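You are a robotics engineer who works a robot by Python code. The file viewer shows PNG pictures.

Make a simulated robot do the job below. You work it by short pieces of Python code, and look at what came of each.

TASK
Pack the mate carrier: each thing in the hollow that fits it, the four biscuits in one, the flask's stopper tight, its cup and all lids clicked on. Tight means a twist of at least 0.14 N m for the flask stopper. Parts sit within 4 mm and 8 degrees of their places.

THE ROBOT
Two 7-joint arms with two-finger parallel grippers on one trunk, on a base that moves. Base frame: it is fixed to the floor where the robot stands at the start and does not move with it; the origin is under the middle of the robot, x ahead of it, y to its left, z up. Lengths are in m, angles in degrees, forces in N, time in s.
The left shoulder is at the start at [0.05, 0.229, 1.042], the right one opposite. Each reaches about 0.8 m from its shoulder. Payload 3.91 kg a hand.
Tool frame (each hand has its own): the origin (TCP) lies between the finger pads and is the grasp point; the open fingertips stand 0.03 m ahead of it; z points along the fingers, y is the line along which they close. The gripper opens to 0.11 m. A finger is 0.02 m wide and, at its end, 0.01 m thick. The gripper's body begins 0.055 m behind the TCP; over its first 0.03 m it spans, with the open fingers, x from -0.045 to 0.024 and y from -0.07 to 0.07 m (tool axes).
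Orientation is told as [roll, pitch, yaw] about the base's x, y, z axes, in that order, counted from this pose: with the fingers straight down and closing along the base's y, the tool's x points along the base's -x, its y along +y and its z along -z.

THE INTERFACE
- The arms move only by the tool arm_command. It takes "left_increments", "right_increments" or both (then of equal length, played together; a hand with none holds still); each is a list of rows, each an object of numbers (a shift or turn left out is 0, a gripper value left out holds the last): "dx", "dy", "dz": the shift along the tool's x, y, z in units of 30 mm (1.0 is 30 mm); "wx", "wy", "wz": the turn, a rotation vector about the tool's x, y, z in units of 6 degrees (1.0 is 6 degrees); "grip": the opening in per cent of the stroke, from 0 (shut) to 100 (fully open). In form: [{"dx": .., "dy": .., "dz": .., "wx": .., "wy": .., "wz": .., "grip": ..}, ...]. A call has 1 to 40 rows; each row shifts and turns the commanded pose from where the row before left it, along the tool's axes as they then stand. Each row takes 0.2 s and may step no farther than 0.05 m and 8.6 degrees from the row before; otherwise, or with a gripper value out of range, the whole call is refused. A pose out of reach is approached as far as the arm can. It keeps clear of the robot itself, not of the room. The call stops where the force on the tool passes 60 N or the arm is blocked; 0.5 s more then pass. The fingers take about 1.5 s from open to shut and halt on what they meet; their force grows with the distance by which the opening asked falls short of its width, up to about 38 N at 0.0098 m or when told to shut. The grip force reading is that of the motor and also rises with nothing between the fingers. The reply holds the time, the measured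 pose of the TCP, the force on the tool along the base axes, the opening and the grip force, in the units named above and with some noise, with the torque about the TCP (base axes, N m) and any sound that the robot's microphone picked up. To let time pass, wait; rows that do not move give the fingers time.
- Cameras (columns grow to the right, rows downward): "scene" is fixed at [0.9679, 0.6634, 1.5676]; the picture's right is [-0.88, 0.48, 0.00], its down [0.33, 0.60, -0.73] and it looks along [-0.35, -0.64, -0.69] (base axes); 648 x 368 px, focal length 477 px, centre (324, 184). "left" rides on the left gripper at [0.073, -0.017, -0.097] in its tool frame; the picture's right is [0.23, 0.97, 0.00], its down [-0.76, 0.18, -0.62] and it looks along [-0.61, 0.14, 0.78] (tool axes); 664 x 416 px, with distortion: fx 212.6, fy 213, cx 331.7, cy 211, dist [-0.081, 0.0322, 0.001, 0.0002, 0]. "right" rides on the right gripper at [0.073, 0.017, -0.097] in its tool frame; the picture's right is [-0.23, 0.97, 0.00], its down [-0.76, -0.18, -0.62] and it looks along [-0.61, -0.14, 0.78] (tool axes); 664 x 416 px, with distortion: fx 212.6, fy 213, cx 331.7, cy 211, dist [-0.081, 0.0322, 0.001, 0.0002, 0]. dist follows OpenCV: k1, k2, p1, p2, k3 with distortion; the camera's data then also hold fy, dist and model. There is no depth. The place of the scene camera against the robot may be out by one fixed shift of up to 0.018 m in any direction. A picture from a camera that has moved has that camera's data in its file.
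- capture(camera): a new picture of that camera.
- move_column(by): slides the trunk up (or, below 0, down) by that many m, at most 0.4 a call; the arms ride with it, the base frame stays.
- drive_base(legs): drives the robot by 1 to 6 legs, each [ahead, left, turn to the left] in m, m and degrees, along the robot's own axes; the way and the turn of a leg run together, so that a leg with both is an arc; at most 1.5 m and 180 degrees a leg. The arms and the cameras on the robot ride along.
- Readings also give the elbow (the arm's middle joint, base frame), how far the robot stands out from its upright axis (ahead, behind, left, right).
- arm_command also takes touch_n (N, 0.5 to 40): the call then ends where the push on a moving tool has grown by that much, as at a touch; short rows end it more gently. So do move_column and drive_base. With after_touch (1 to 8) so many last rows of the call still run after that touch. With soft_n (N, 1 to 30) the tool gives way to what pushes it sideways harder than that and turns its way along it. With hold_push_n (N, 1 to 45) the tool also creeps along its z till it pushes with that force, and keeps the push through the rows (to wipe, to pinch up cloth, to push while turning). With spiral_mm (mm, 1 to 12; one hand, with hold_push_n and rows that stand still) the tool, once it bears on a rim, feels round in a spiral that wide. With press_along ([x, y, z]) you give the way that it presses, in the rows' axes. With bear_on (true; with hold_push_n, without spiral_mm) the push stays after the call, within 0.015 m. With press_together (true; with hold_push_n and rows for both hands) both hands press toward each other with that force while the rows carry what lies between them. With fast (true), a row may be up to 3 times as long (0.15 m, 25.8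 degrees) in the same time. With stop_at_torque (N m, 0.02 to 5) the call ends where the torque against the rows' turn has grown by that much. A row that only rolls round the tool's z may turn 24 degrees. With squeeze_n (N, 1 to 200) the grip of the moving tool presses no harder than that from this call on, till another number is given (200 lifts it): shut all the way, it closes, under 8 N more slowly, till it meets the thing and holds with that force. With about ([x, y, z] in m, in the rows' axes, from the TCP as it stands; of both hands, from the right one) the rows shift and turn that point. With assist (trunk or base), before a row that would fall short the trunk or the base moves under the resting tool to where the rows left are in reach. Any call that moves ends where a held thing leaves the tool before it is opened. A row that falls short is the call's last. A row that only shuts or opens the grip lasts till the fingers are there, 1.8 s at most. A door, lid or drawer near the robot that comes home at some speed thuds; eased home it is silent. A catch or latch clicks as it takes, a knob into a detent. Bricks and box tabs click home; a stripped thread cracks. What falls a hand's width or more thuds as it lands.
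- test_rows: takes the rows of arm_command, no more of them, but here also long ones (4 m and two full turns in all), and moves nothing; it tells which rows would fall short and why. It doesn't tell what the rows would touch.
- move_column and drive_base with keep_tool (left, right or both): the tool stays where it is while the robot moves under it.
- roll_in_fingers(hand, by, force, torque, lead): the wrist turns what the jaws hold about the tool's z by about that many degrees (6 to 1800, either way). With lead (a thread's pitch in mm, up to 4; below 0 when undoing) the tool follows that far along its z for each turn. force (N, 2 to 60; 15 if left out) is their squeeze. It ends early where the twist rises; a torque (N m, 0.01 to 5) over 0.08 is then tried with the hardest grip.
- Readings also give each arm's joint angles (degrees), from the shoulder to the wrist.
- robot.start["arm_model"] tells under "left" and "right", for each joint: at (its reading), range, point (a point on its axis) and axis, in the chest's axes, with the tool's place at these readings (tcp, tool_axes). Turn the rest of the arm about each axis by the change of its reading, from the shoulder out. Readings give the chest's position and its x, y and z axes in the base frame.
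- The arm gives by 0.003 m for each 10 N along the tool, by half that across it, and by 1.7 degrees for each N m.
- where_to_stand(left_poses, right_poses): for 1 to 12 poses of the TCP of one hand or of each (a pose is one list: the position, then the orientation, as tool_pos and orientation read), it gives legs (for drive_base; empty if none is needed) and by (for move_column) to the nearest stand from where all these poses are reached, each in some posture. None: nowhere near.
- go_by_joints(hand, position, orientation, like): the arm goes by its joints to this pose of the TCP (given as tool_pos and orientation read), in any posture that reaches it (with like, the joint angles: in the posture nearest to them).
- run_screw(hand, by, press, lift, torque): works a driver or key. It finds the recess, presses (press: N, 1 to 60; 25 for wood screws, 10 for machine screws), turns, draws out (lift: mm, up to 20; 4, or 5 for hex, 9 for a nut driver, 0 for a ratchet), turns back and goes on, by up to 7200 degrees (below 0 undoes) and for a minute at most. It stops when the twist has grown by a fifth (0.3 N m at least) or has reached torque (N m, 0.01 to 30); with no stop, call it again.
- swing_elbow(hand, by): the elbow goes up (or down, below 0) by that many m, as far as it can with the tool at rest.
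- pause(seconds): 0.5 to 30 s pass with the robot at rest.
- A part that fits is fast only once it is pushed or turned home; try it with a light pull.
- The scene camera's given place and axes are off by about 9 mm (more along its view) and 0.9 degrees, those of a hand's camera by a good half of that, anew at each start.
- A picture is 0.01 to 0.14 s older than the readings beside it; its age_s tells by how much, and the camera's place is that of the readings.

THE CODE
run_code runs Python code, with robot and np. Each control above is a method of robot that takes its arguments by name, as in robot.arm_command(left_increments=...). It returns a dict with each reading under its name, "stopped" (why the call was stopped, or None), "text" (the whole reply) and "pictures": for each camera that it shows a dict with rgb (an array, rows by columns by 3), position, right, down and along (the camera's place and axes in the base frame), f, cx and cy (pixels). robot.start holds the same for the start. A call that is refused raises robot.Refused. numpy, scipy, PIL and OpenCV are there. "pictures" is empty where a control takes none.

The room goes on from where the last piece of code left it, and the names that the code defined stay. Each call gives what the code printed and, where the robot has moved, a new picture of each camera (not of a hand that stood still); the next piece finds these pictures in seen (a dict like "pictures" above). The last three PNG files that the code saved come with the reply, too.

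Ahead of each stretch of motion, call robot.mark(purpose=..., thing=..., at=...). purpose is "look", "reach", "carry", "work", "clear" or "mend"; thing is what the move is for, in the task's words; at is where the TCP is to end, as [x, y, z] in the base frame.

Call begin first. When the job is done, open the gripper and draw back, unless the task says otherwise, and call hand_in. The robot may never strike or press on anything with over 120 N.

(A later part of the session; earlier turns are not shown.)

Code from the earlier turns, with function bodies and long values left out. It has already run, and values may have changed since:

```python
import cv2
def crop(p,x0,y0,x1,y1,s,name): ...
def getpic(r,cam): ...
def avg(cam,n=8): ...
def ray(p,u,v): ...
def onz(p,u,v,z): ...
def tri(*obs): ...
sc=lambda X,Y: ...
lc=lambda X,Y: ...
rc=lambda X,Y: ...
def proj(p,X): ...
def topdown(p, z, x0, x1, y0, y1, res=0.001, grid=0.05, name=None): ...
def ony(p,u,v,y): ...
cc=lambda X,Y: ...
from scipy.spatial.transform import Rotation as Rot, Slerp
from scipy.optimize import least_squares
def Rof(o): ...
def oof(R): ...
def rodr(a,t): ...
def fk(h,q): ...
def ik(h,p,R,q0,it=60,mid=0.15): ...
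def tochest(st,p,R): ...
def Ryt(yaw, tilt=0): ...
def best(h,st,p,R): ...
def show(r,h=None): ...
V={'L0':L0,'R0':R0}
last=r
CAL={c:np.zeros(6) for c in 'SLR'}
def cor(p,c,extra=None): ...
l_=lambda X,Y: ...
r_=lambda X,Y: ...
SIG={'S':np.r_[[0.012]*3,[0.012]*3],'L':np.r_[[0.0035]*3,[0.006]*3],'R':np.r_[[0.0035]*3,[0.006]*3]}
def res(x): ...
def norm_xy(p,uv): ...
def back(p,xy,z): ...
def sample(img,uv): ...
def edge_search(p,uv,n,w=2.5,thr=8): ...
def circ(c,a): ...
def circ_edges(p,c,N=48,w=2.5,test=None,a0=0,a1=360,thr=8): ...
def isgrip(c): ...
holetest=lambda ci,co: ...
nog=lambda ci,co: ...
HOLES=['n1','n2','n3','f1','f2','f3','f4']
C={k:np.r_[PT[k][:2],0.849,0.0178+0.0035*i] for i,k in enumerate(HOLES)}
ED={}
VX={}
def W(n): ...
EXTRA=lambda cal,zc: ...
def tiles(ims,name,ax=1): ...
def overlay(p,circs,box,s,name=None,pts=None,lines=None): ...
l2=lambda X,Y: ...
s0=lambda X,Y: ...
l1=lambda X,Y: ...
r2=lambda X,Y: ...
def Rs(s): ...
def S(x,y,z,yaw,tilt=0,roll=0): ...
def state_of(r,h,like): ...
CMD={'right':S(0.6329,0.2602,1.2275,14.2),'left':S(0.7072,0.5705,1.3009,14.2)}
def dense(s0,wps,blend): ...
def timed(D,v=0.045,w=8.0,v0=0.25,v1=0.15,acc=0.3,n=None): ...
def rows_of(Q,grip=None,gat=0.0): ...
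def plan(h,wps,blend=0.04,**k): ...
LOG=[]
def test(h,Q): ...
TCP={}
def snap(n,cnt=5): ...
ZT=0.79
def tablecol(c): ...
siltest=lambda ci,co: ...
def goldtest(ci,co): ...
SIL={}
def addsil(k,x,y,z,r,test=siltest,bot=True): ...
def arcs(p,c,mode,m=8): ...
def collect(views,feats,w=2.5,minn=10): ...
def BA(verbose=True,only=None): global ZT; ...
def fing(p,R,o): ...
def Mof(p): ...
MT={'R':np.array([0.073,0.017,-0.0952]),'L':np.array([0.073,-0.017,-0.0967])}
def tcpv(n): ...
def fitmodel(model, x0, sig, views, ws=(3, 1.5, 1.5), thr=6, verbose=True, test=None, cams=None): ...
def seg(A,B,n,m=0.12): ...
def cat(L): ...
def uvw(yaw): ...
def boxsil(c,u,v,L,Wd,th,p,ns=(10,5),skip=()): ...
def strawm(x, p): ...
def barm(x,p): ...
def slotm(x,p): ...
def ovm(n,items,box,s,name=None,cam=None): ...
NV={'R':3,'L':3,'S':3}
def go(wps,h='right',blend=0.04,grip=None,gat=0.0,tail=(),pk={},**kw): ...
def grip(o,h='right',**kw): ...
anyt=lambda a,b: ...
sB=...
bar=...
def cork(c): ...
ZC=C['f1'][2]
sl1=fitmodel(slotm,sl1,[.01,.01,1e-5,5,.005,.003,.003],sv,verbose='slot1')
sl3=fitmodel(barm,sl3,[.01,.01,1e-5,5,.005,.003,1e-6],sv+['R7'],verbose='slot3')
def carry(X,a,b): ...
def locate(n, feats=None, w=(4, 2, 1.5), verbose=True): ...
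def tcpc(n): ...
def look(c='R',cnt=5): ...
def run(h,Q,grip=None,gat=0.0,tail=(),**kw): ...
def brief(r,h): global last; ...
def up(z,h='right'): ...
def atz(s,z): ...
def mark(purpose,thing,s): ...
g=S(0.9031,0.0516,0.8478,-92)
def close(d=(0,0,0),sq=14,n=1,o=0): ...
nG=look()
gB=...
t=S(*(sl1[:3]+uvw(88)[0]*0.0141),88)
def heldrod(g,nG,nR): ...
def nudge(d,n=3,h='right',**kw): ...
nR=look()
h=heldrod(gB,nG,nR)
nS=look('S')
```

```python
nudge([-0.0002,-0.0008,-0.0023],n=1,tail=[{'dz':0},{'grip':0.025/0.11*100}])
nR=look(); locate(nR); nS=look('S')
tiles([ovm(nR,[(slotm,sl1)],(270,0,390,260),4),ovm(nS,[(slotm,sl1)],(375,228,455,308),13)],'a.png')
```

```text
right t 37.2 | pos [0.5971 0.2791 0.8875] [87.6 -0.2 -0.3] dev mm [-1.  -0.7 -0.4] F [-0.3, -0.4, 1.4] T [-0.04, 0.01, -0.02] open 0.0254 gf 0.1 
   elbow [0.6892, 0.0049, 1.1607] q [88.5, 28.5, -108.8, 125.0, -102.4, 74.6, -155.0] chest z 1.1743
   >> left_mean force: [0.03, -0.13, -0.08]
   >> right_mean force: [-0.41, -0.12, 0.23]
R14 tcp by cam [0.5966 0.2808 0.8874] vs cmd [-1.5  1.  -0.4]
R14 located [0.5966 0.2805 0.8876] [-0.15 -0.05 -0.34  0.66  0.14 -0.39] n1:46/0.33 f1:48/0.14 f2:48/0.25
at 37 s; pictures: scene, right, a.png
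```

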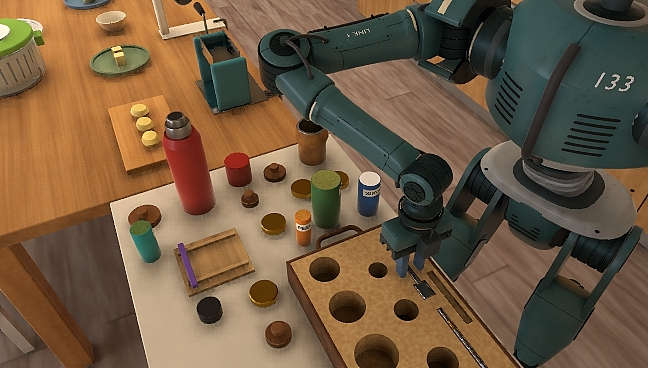

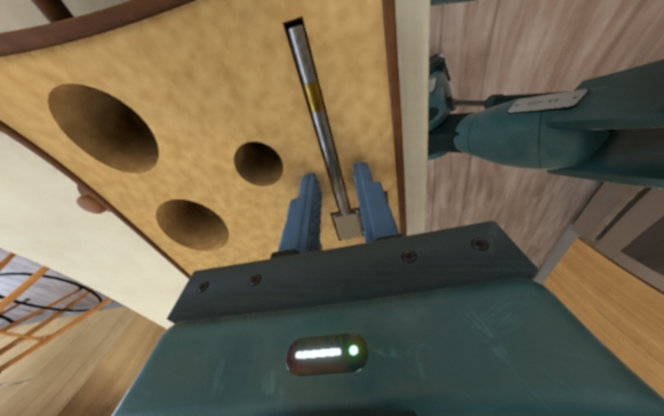

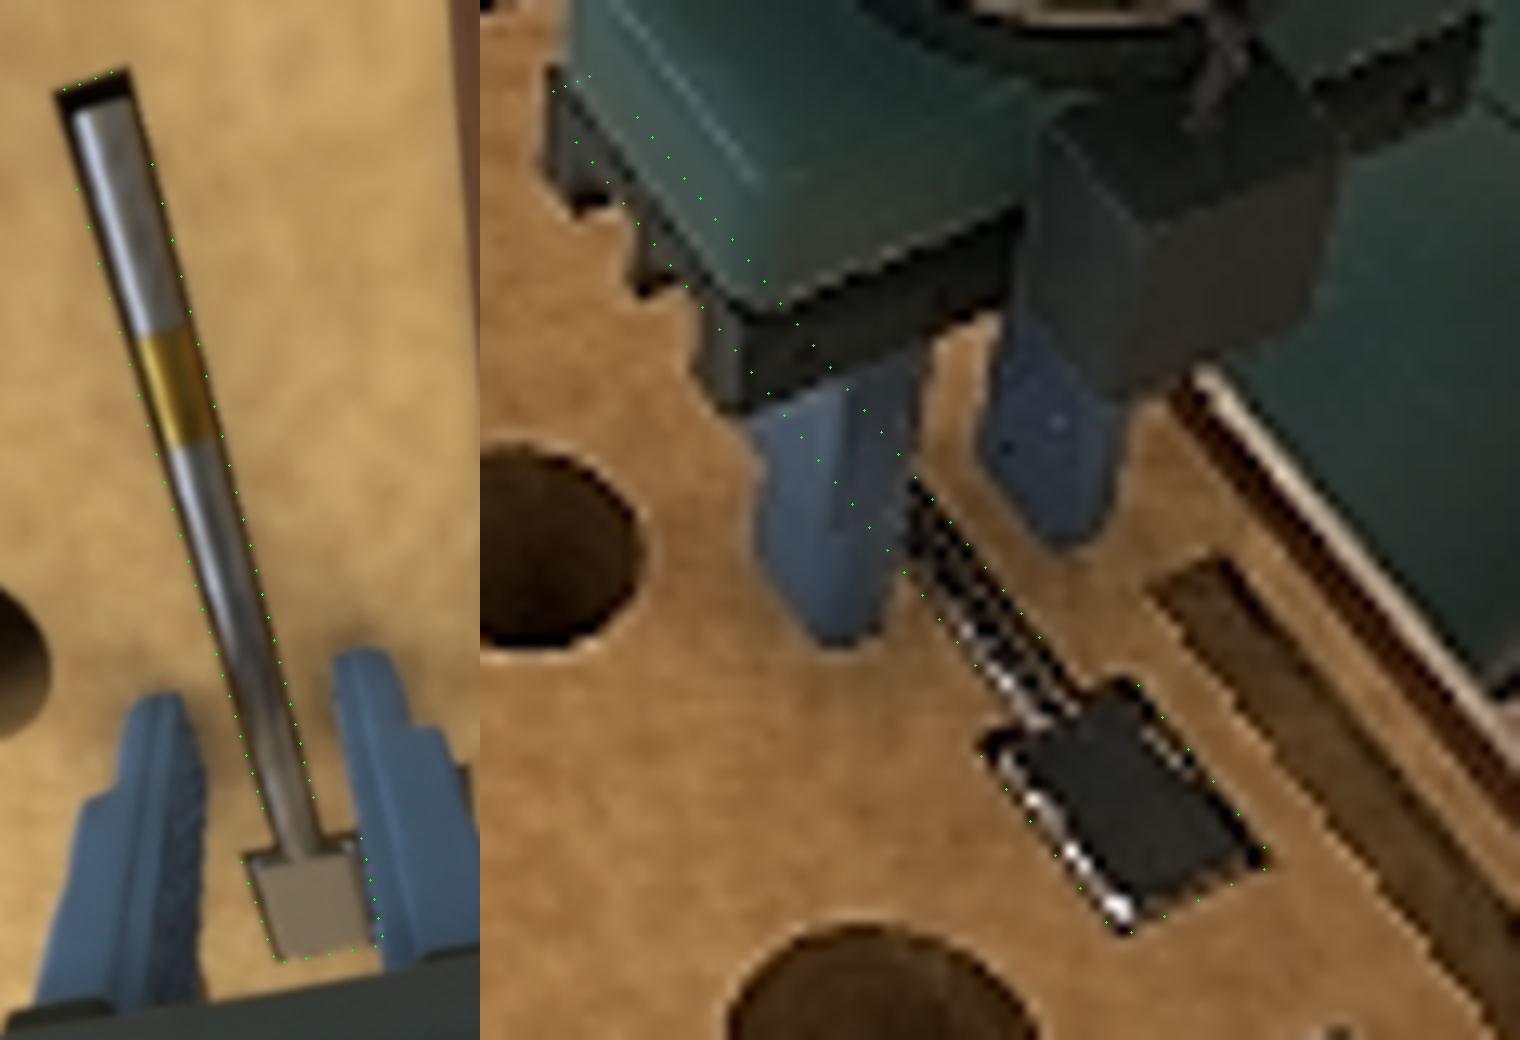

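```python
g=S(0.9411,0.0487,0.8518,-92.3,-0.1)
mark('reach','purple bar',g)
go([up(0.945),atz(g,0.945),g],blend=[(0.05,0.08),(0.08,0.06)])
nR=look(); locate(nR,['b3','b3_b','b4','b4_b','teal_b','teal','stopper'])
b_=fitmodel(barm,bar,[.002,.002,.0003,1,.0003,.0003,.0003],[nR],ws=(2.5,1.5),verbose='bar',test=anyt)
ovm(nR,[(barm,b_)],(270,0,390,260),4,'a.png');
```

```text
right t 43.1 | pos [0.9408 0.0512 0.85  ] [-92.3   0.2   0.2] dev mm [-0.3  2.5 -1.8] F [-0.6, -0.2, -0.2] T [-0.01, 0.02, -0.02] open 0.0255 gf 0.1 
   elbow [0.6729, -0.0507, 1.1351] q [82.6, 38.7, -105.6, 49.2, -80.5, 71.2, -63.9] chest z 1.1731
R15 tcp by cam [0.9402 0.051  0.8501] vs cmd [-0.9  2.3 -1.7]
R15 located [0.9396 0.0504 0.8493] [-0.35  0.08  1.03 -0.25 -0.48  0.85] b3:23/0.28 b3_b:16/0.24 b4:13/0.23 stopper:10/0.21
bar [  0.9396   0.0473   0.8219 -92.2518   0.1097   0.0111   0.0081] sd [0.0001 0.0002 0.0003 0.1103 0.0003 0.0001 0.0003] R15:54/0.32
at 43 s; pictures: scene, right, a.png
```

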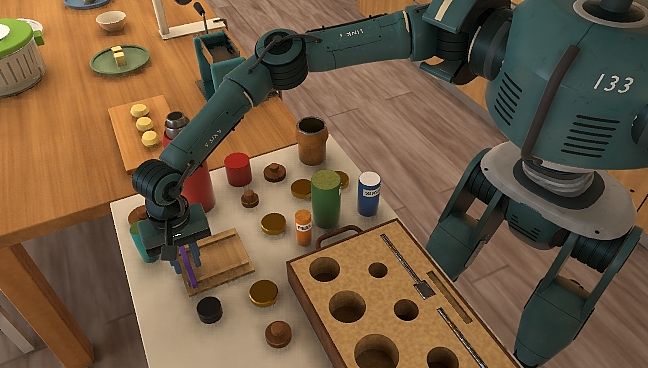

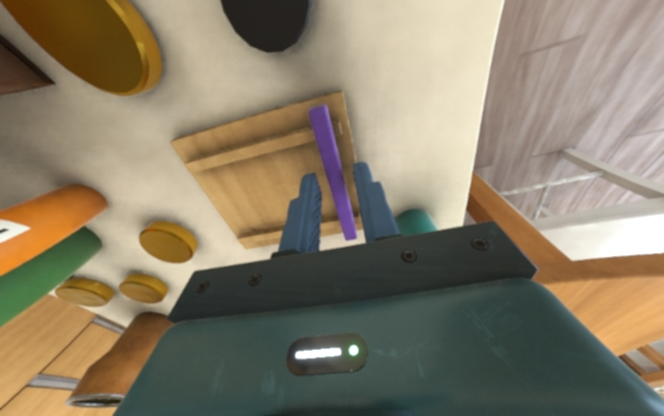

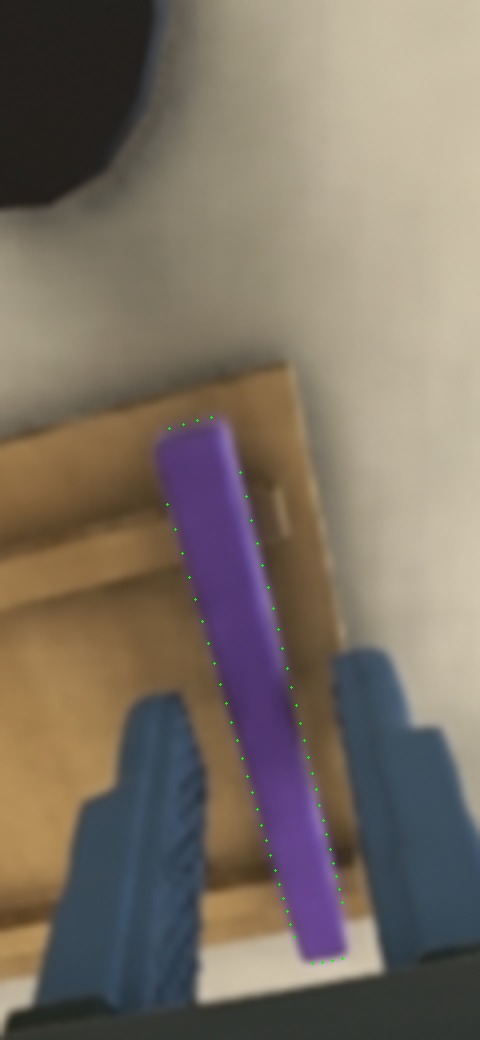

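```python
close(sq=14)
nG=look(); locate(nG,['b3','b3_b','b4','b4_b','teal_b','teal','stopper'])
gb=fitmodel(barm,b_,[.002,.002,.0003,1,.0003,.0003,.0003],[nG],ws=(2,1.5),verbose='held')
assert 0.005<last['right_opening']<0.013
t=S(sl3[0]+0.0012,sl3[1]+0.003,0,-92.1,-0.1)
mark('carry','purple bar',atz(t,ZC+0.03))
go([up(0.935),atz(t,0.935),atz(t,ZC+0.040)],blend=[(0.06,0.06),(0.08,0.03)])
nR=look(); locate(nR)
h=heldrod(gb,nG,nR); print('to go',(sl3-h)[:4])
tiles([ovm(nG,[(barm,gb)],(270,60,390,260),5),ovm(nR,[(barm,h),(barm,sl3)],(270,60,390,260),5)],'a.png')
```

```text
right t 44.4 | pos [0.9408 0.0513 0.8499] [-92.3   0.2   0.2] dev mm [-0.3  2.6 -1.9] F [-0.1, -1.5, -0.5] T [0.01, 0.03, -0.01] open 0.0104 gf 17.1 
   elbow [0.6729, -0.0507, 1.1351] q [82.6, 38.7, -105.5, 49.2, -80.6, 71.1, -63.9] chest z 1.1731
   >> left_mean force: [-0.08, -0.09, 0.18]
   >> right_mean force: [0.0, 0.03, 0.12]
R16 tcp by cam [0.9403 0.0511 0.8499] vs cmd [-0.8  2.4 -1.9]
R16 located [0.9399 0.0502 0.8491] [-0.16  0.21  1.24 -0.    0.22  1.57] b3:23/0.25 b3_b:17/0.38 b4:13/0.25 teal_b:18/0.20 stopper:10/0.25
held [  0.9401   0.0472   0.8219 -92.2489   0.1097   0.0111   0.0081] sd [0.0001 0.0002 0.0003 0.1477 0.0003 0.0001 0.0003] R16:35/0.43
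right t 47.8 | pos [0.5729 0.3587 0.8966] [-91.9   0.2   0.1] dev mm [ 1.6 -1.  -1.3] F [-0.5, 0.6, -0.5] T [0.01, 0.0, -0.04] open 0.0103 gf 17.2 
   elbow [0.6966, 0.0949, 1.1683] q [90.5, 11.8, -106.9, 115.6, -97.0, 74.5, 30.7] chest z 1.1732
R17 tcp by cam [0.5731 0.3604 0.8969] vs cmd [ 1.8  0.8 -1. ]
R17 located [0.5713 0.3595 0.8978] [-1.71  1.35  0.16 -2.23  1.52  0.69] n2:47/0.18 n3:21/0.14 f1:12/0.21 f2:48/0.17 f3:29/0.13
held [  0.5716   0.3563   0.8706 -91.7287   0.1097   0.0111   0.0081] dz 0.0005791642049152168
to go [ -0.0015   0.0004  -0.0127 179.8203]
at 48 s; pictures: scene, right, a.png
```

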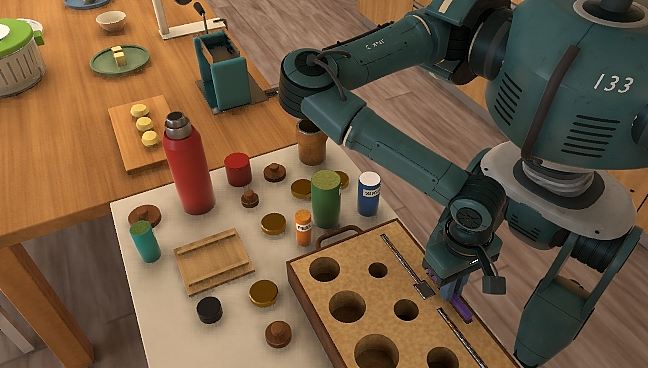

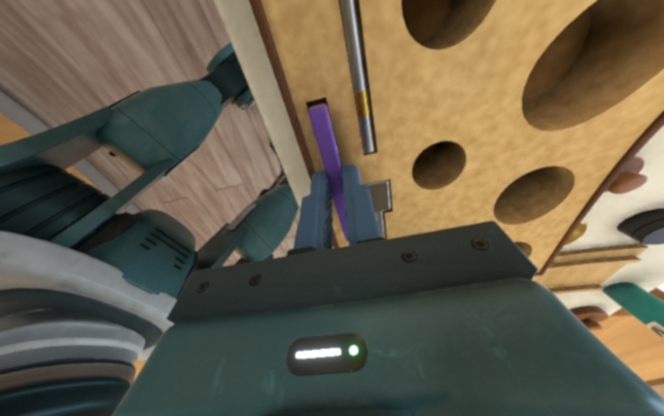

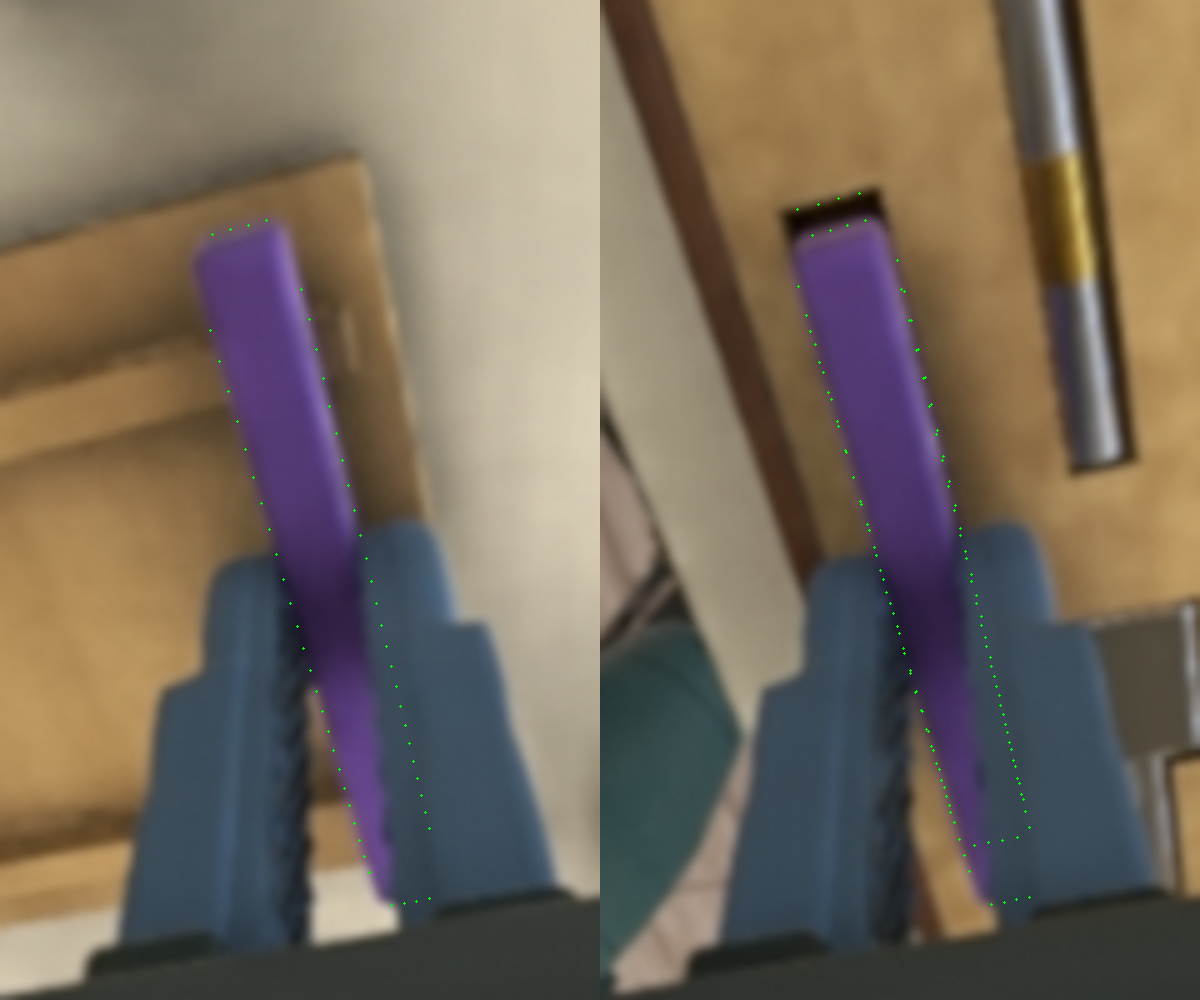

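```python
nudge([-0.0015,0.0004,-0.0098,-0.2],n=4,touch_n=3)
nR=look(); locate(nR); h=heldrod(gb,nG,nR); print('to go',(sl3-h)[:4]); nS=look('S')
tiles([ovm(nR,[(barm,sl3)],(270,60,390,260),5),ovm(nS,[(barm,sl3)],(410,250,490,330),12.5)],'a.png')
```

```text
right t 49.4 | pos [0.5699 0.3598 0.8891] [-92.4   0.2   0.1] dev mm [ 0.1 -0.3  1. ] F [0.1, 0.5, 1.2] T [-0.03, -0.01, 0.0] open 0.0103 gf 16.9 
   elbow [0.6939, 0.0987, 1.1642] q [89.6, 11.2, -107.6, 115.4, -98.1, 74.1, 31.9] chest z 1.1731
   >> stopped in row 4 (right hand): the force on the tool changed by as much as was asked; the commanded pose now lies on the row's line, as far along as the tool got
R18 tcp by cam [0.5688 0.3596 0.8903] vs cmd [-1.  -0.5  1.2]
R18 located [0.5682 0.3601 0.8896] [-0.85 -0.91  0.3  -1.97  0.75  0.49] n2:46/0.19 n3:19/0.15 f1:15/0.26 f2:48/0.17 f3:26/0.12
held [  0.5685   0.357    0.8624 -92.1906   0.1097   0.0111   0.0081] dz 0.0003808342159122846
to go [  0.0016  -0.0003  -0.0045 180.2822]
at 49 s; pictures: scene, right, a.png
```

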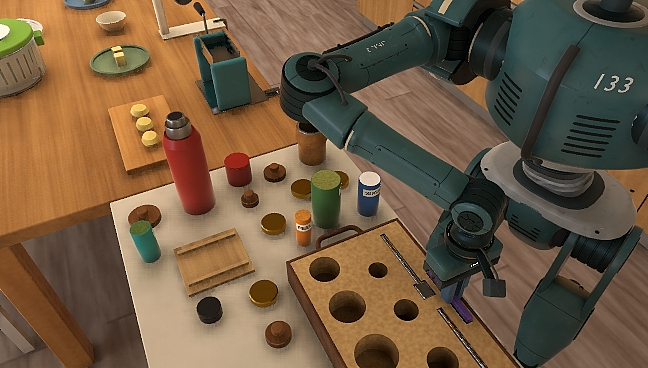

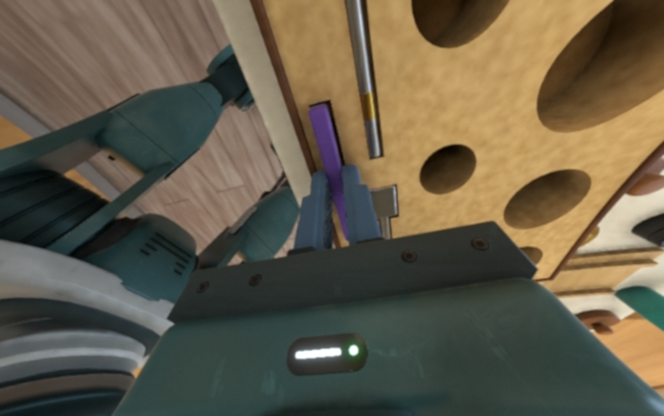

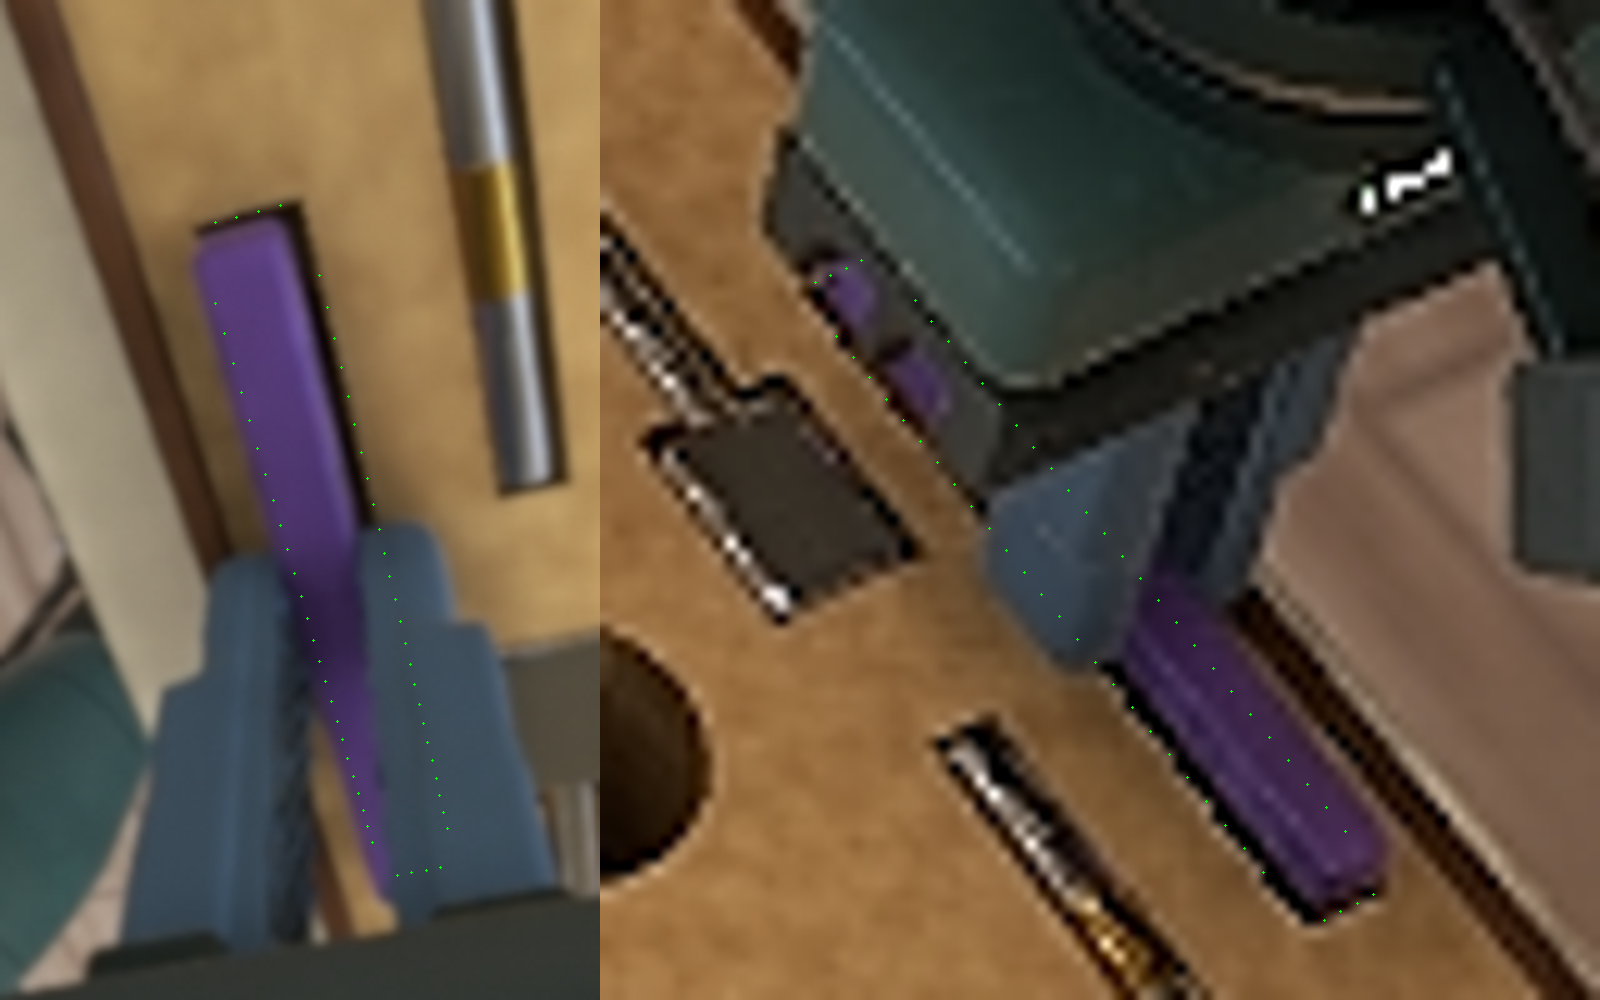

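```python
nudge([0.0015,-0.0002,-0.0008,0.2],n=2)
nR=look(); locate(nR); h=heldrod(gb,nG,nR); print('to go',(sl3-h)[:4])
if np.abs((sl3-h)[:2]).max()<0.0011:
    mark('clear','purple bar',CMD['right']); grip(0.02); nR=look(); locate(nR)
nS=look('S')
tiles([ovm(nR,[(barm,sl3)],(270,60,390,260),5),ovm(nS,[(barm,sl3)],(410,250,490,330),12.5)],'a.png')
```

```text
right t 49.9 | pos [0.5709 0.3582 0.8893] [-92.    0.3   0. ] dev mm [-0.4 -1.7  1. ] F [0.5, -0.8, 0.1] T [-0.04, 0.0, 0.04] open 0.0103 gf 17.5 
   elbow [0.6965, 0.0987, 1.1632] q [89.6, 11.5, -107.6, 115.4, -98.1, 74.0, 31.1] chest z 1.1731
R19 tcp by cam [0.5705 0.3602 0.8896] vs cmd [-0.8  0.4  1.3]
R19 located [0.5689 0.3595 0.8898] [-1.1   0.88  0.54 -0.83 -2.39  4.66] n2:45/0.21 n3:19/0.15 f1:14/0.27 f2:48/0.17 f3:26/0.12
held [  0.5692   0.3564   0.8626 -92.0766   0.1097   0.0111   0.0081] dz 0.0004117268989671796
to go [  0.0009   0.0003  -0.0047 180.1682]
right t 50.4 | pos [0.571  0.3581 0.8893] [-92.    0.3   0. ] dev mm [-0.3 -1.8  1. ] F [-0.1, 0.9, -0.1] T [0.03, 0.03, -0.01] open 0.0199 gf 0.1 
   elbow [0.6965, 0.0987, 1.1632] q [89.6, 11.5, -107.6, 115.4, -98.1, 74.0, 31.1] chest z 1.1732
   >> left_mean force: [0.19, 0.11, 0.21]
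   >> right_mean force: [0.14, -0.09, -0.19]
R20 tcp by cam [0.5707 0.3602 0.8896] vs cmd [-0.7  0.4  1.3]
R20 located [0.5694 0.3595 0.8897] [-1.25  0.66  0.65 -1.59  1.59  0.1 ] n2:47/0.19 n3:19/0.19 f1:14/0.15 f2:48/0.20 f3:26/0.09
at 50 s; pictures: scene, right, a.png
```

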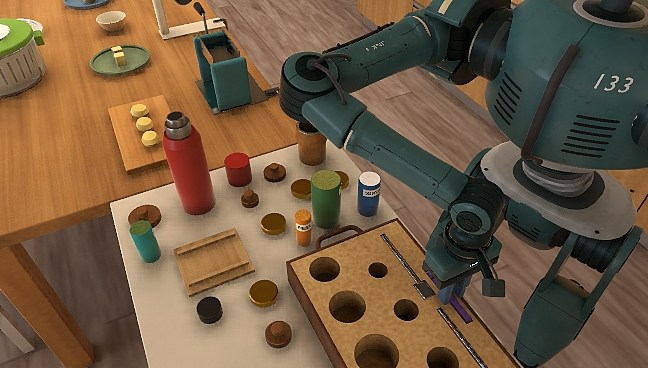

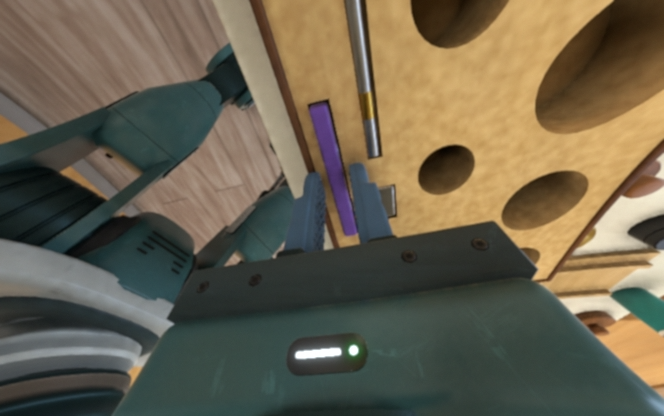

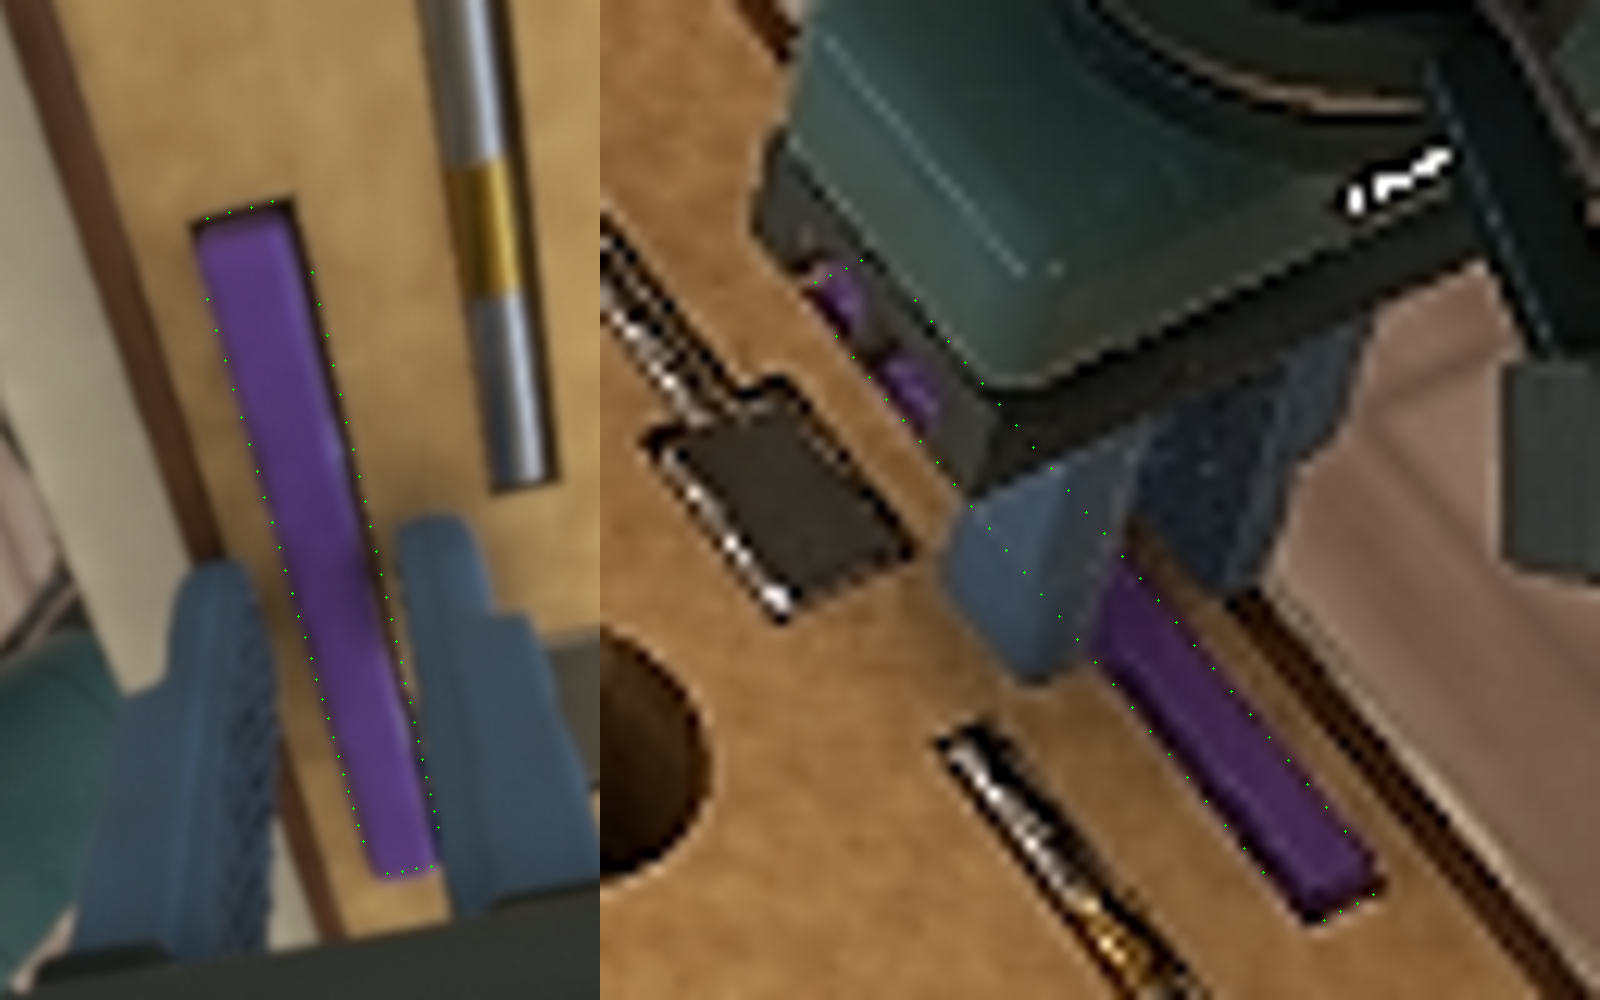

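```python
import inspect
VS=np.r_[[0.0007]*3,[0.002]*3]
def BA(verbose=True,only=None):
    global ZT,ZC
    feats=sorted({k for n,k in ED}); views=sorted({n for n,k in ED if n[0]!='S'}); allv={n for n,k in ED}
    nf=len(feats)
    x0=np.r_[np.concatenate([CAL[c] for c in 'SLR']),C['f1'][2],ZT,0,-0.002,-0.004,np.concatenate([C[k] for k in feats]),np.concatenate([VX.get(n,np.zeros(6)) for n in views])]
    def un(x):
        return {c:x[6*i:6*i+6] for i,c in enumerate('SLR')},x[18:20],dict(zip('SLR',x[20:23])),dict(zip(feats,x[23:23+4*nf].reshape(-1,4))),dict(zip(views,x[23+4*nf:].reshape(-1,6)))
    cache={}
    def f(x,det=False):
        cal,(zc,zt),b,F,vx=un(x); cams={}
        for n in allv:
            kk=cal[n[0]]+vx.get(n,0); key=kk.tobytes()
            if n not in cache or cache[n][0]!=key: cache[n]=(key,cor(V[n],kk))
            cams[n]=cache[n][1]
        o={}
        for (n,k),(xy,s_,e) in ED.items():
            c=F[k]; key=(cache[n][0],c.tobytes(),b[n[0]])
            if (n,k) not in cache or cache[(n,k)][0]!=key:
                X=back(cams[n],xy,c[2]); rr=(np.hypot(X[:,0]-c[0],X[:,1]-c[1])-c[3])*s_
                if k in HOLES or k in SIL: rr=rr-b[n[0]]*100
                cache[(n,k)]=(key,rr)
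            o[(n,k)]=cache[(n,k)][1]
        if det: return o
        rr=np.concatenate([v/(0.35 if k[1] in HOLES else 0.8) for k,v in o.items()]); rr=np.sign(rr)*np.sqrt(2*np.log1p(rr**2/2))
        ties=[np.r_[(F[k]-F[k[:-2]])[[0,1,3]],F[k][2]-zt]/1e-4 for k in feats if k.endswith('_b') and k[:-2] in F]
        return np.r_[rr,np.concatenate([cal[c]/SIG[c]/1.5 for c in 'SLR']),[(F[k][2]-zc)/5e-5 for k in feats if k in HOLES],x[20:23]/0.003,np.concatenate([vx[n]/VS for n in views]+ties),(x-x0)/0.05]
    s=least_squares(f,x0,x_scale=0.001,max_nfev=15)
    cal,(ZC,ZT),b,F,vx=un(s.x); CAL.update(cal); C.update(F); VX.update(vx); BIAS.update({c:b[c]*100 for c in b})
    sd=np.sqrt(np.diag(np.linalg.inv(s.jac.T@s.jac))); cs,zs,bs,Fs,_=un(sd)
    if verbose:
        print('ZT',ZT,'zc',ZC)
        for c in 'SLR': print(c,cal[c][:3]*1e3,np.degrees(cal[c][3:]),'sd',np.round(cs[c][:3]*1e3,2),np.round(np.degrees(cs[c][3:]),2),'bias',round(b[c]*100,2))
        for k in feats:
            if not k.endswith('_b'): print(k,C[k],'sd',np.round(Fs[k]*1e3,2))
        d=f(s.x,True)
        for n in sorted(allv):
            if only is None or n in only: print(n,np.round(VX.get(n,np.zeros(6))*1e3,2),' '.join('%s:%.2f'%(k,np.sqrt(np.mean(v**2))) for (m,k),v in d.items() if m==n and k in HOLES))
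BIAS={}
def locate(n,feats=None,w=(4,2,1.5),verbose=True):
    feats=feats or HOLES
    for ww in w:
        collect([n],feats,ww)
        E={k:v for (m,k),v in ED.items() if m==n}
        if not E: print('no edges'); VX[n]=np.zeros(6); break
        def f(x,det=False):
            p=cor(V[n],n[0],x); o={}
            for k,(xy,s_,e) in E.items():
                c=C[k]; X=back(p,xy,c[2]); o[k]=(np.hypot(X[:,0]-c[0],X[:,1]-c[1])-c[3])*s_-(BIAS[n[0]] if k in HOLES or k in SIL else 0)
            if det: return o
            rr=np.concatenate([v/(0.35 if k in HOLES else 0.8) for k,v in o.items()])
            return np.r_[np.sign(rr)*np.sqrt(2*np.log1p(rr**2/2)),x/VS]
        VX[n]=least_squares(f,VX.get(n,np.zeros(6)),x_scale=0.001).x
    if verbose and E: print(n,'located',tcpc(n)[0],np.round(VX[n]*1e3,2),' '.join('%s:%d/%.2f'%(k,len(v),np.sqrt(np.mean(v**2))) for k,v in f(VX[n],True).items()))
for key in [k for k in ED if k[0] in ('R9','R16','R19')]: ED.pop(key)
BA()
for n in ('R3','R10','R11','R12','R13','R14','R15','R17','R18','R20'):
    p,R=tcpc(n); print(n,'true-reading',np.round((p-TCP[n][0])*1e3,1),'true-cmd',np.round((p-TCP[n][2][:3])*1e3,1),'rot vs cmd',np.round(np.degrees(Rot.from_matrix(R@Rs(TCP[n][2]).T).as_rotvec()),2),'vs reading',np.round(np.degrees(Rot.from_matrix(R@TCP[n][1].T).as_rotvec()),2))
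def sideview(n,x,y,z0,z1,hw,res=0.0002,grid=0.01):
    p=W(n); d=p['position'][:2]-[x,y]; d/=np.linalg.norm(d); s=np.array([-d[1],d[0],0])
    a=np.arange(-hw,hw,res); zs=np.arange(z1,z0,-res)
    G=np.array([x,y,0])+a[None,:,None]*s+zs[:,None,None]*np.array([0,0,1]); uv=proj(p,G).astype(np.float32)
    im=cv2.remap(p['rgb'],uv[...,0],uv[...,1],cv2.INTER_CUBIC); ov=im.copy()
    for z in np.arange(np.ceil(z0/grid)*grid,z1,grid):
        r=int(round((z1-z)/res)); cv2.line(ov,(0,r),(len(a),r),(0,255,255),1)
        for i in (im,ov): cv2.putText(i,'%.3f'%z,(2,r-2),0,0.4,(0,0,255),1)
    for t in np.arange(-np.floor(hw/grid)*grid,hw,grid): c=int(round((t+hw)/res)); cv2.line(ov,(c,0),(c,len(zs)),(0,255,255) if abs(t)>1e-6 else (255,0,255),1)
    return cv2.addWeighted(im,0.75,ov,0.25,0)
tiles([sideview(n,*C['gourd_in'][:2],0.76,0.94,0.05) for n in ('S0','R2','L1')],'a.png')
fl=tri(s0(376,79),(W('R2'),149,239)); print(fl); fl=fl[0]
tiles([sideview(n,*fl[:2],0.76,1.08,0.06,0.00027) for n in ('S0','R2','L4')],'b.png')
```

```text
ZT 0.7990236953598855 zc 0.8564766619777175
S [-2.1303  5.1104 10.6836] [-0.2924 -0.497   0.2681] sd [1.42 1.33 0.95] [0.07 0.09 0.06] bias -0.13
L [ 2.6516 -0.8454 -4.4712] [-0.0563  0.3398  0.2631] sd [0.55 0.56 0.88] [0.07 0.07 0.07] bias -0.24
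R [-3.8475  2.4452 -8.4229] [-0.0251  0.0941  0.6343] sd [0.21 0.54 0.68] [0.04 0.04 0.05] bias -0.43
b1 [ 0.5671 -0.0304  0.8119  0.0262] sd [0.36 0.34 0.99 0.21]
b2 [ 0.6493 -0.0448  0.8119  0.0261] sd [0.37 0.35 0.97 0.23]
b3 [0.7498 0.0198 0.812  0.026 ] sd [0.34 0.31 0.88 0.16]
b4 [0.8355 0.1667 0.8114 0.0264] sd [0.3  0.27 0.9  0.16]
f1 [0.7289 0.2055 0.8565 0.0278] sd [0.22 0.21 0.8  0.03]
f2 [0.7319 0.2906 0.8565 0.0314] sd [0.22 0.21 0.8  0.04]
f3 [0.7352 0.3856 0.8565 0.0348] sd [0.25 0.23 0.8  0.04]
f4 [0.7388 0.4876 0.8565 0.0384] sd [0.3  0.28 0.8  0.06]
gourd_in [ 0.5769 -0.1372  0.8971  0.0288] sd [0.41 0.42 0.9  0.12]
n1 [0.6464 0.2536 0.8565 0.0172] sd [0.2  0.19 0.8  0.03]
n2 [0.6496 0.3436 0.8565 0.0207] sd [0.21 0.21 0.8  0.03]
n3 [0.6532 0.4437 0.8565 0.0243] sd [0.25 0.24 0.79 0.04]
orange [0.7114 0.0867 0.8756 0.0164] sd [0.48 0.46 1.28 0.57]
stopper [0.9342 0.1544 0.8195 0.0215] sd [0.32 0.34 1.04 0.2 ]
sugar [0.5522 0.0747 0.8905 0.0215] sd [0.3  0.27 0.83 0.09]
teal [ 0.9953 -0.0273  0.8831  0.0186] sd [0.48 0.55 1.18 0.26]
yerba [0.6434 0.0553 0.9143 0.029 ] sd [0.3  0.29 0.83 0.12]
L0 [-0.04 -0.3  -0.46  0.06 -0.15  0.33] n1:0.10 n2:0.11 n3:0.07 f1:0.13 f2:0.13 f3:0.12
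L1 [ 0.1  -0.08  0.58  0.18  0.5   0.15] n1:0.10 n2:0.12 n3:0.10 f1:0.11 f2:0.11 f3:0.11 f4:0.05
L2 [ 0.07  0.21 -0.8   1.45 -1.06 -0.49] n3:0.13 f1:0.11 f2:0.09 f3:0.12 f4:0.17
L3 [-0.08  0.14  0.61 -1.73  1.01  0.23] n1:0.10 n2:0.12 n3:0.13 f1:0.16 f2:0.14 f3:0.14 f4:0.10
R0 [ 0.86  0.02 -0.06  1.61 -0.72 -0.2 ] n1:0.17 n2:0.10 n3:0.14 f2:0.25 f3:0.19 f4:0.21
R1 [ 0.56 -0.16  0.63  1.2  -1.23  0.34] n1:0.10 n2:0.11 n3:0.13 f2:0.14 f3:0.13 f4:0.15
R10 [ 0.64 -0.15 -0.12 -0.36  0.75 -0.02] 
R11 [-0.72 -0.38 -0.04  1.5  -0.46  0.28] 
R12 [-0.22 -0.5   1.47 -0.39  1.21  1.14] n1:0.10 n2:0.08 f1:0.11 f2:0.11
R13 [ 0.52  0.43 -0.84 -0.74 -0.07 -0.58] n1:0.09 n2:0.11 f1:0.10 f2:0.12
R14 [-0.79 -0.03 -0.78  1.19 -0.64 -1.86] n1:0.09 f1:0.09 f2:0.11
R15 [-0.06  0.14  0.61 -0.06  0.49  0.55] 
R17 [-0.8   1.18 -0.2  -2.44  0.81  0.53] n2:0.07 n3:0.09 f1:0.07 f2:0.09 f3:0.13
R18 [ 0.11 -0.92 -0.14 -1.74 -0.36 -0.22] n2:0.09 n3:0.09 f1:0.13 f2:0.09 f3:0.11
R2 [-0.74  0.54 -0.81 -2.1  -1.57 -1.28] n1:0.24 n2:0.17 n3:0.12 f1:0.15 f2:0.12 f3:0.12 f4:0.12
R20 [-0.35  0.71  0.26 -0.96  0.83 -0.58] n2:0.09 n3:0.12 f1:0.09 f2:0.09 f3:0.09
R3 [ 0.37 -0.37 -1.43  0.21  0.33 -0.09] f1:0.11
R5 [ 0.59 -0.03  0.04 -0.51  0.21  0.2 ] 
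R6 [-0.12 -0.14  0.99  0.66  0.23  0.38] 
R7 [-1.07  0.36  0.06  1.55 -0.19  0.7 ] n2:0.11 n3:0.10 f3:0.11 f4:0.16
R8 [ 1.16 -0.65  0.22  1.36  0.45  1.25] n2:0.13 n3:0.09 f3:0.12 f4:0.11
S0 [0. 0. 0. 0. 0. 0.] n1:0.14 n2:0.13 n3:0.12 f1:0.16 f2:0.14 f3:0.13
R3 true-reading [ 0.2  1.2 -0.1] true-cmd [-1.3  0.8 -1.3] rot vs cmd [-0.18 -0.07  0.1 ] vs reading [-0.09  0.03 -0.  ]
R10 true-reading [-0.2 -0.3 -0.4] true-cmd [-1.  -0.7 -2. ] rot vs cmd [ 0.48 -0.03  0.2 ] vs reading [ 0.07 -0.21 -0.01]
R11 true-reading [-0.   1.5 -0. ] true-cmd [-0.2 -0.4 -1.7] rot vs cmd [ 0.47 -0.03 -0.12] vs reading [-0.03 -0.01 -0.02]
R12 true-reading [-0.4  0.9 -0.4] true-cmd [-0.6 -2.2 -1.4] rot vs cmd [0.12 0.24 0.1 ] vs reading [-0.09 -0.05  0.2 ]
R13 true-reading [0.1 0.  0.7] true-cmd [-0.3 -1.1  0.5] rot vs cmd [0.14 0.19 0.31] vs reading [-0.17  0.01  0.11]
R14 true-reading [0.2 0.9 0.4] true-cmd [-0.8  0.2  0. ] rot vs cmd [ 0.14  0.09 -0.21] vs reading [-0.07 -0.2  -0.11]
R15 true-reading [-0.7 -0.7 -0.3] true-cmd [-1.   1.8 -2.1] rot vs cmd [ 0.39  0.33 -0.05] vs reading [ 0.08  0.14 -0.05]
R17 true-reading [-0.7  0.9  1.4] true-cmd [ 0.9 -0.1  0.1] rot vs cmd [0.08 0.16 0.21] vs reading [-0.23  0.07  0.01]
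R18 true-reading [-0.9  0.4  0.8] true-cmd [-0.8  0.1  0.8] rot vs cmd [ 0.21  0.13 -0.04] vs reading [-0.09  0.04  0.06]
R20 true-reading [-0.8  1.4  0.6] true-cmd [-1.1 -0.3  1.6] rot vs cmd [0.17 0.24 0.23] vs reading [-0.23  0.25  0.13]
(array([ 0.8675, -0.1184,  1.0358]), [0.0008256668093321077, 0.0008256668093320244])
at 50 s; pictures: a.png, b.png
```

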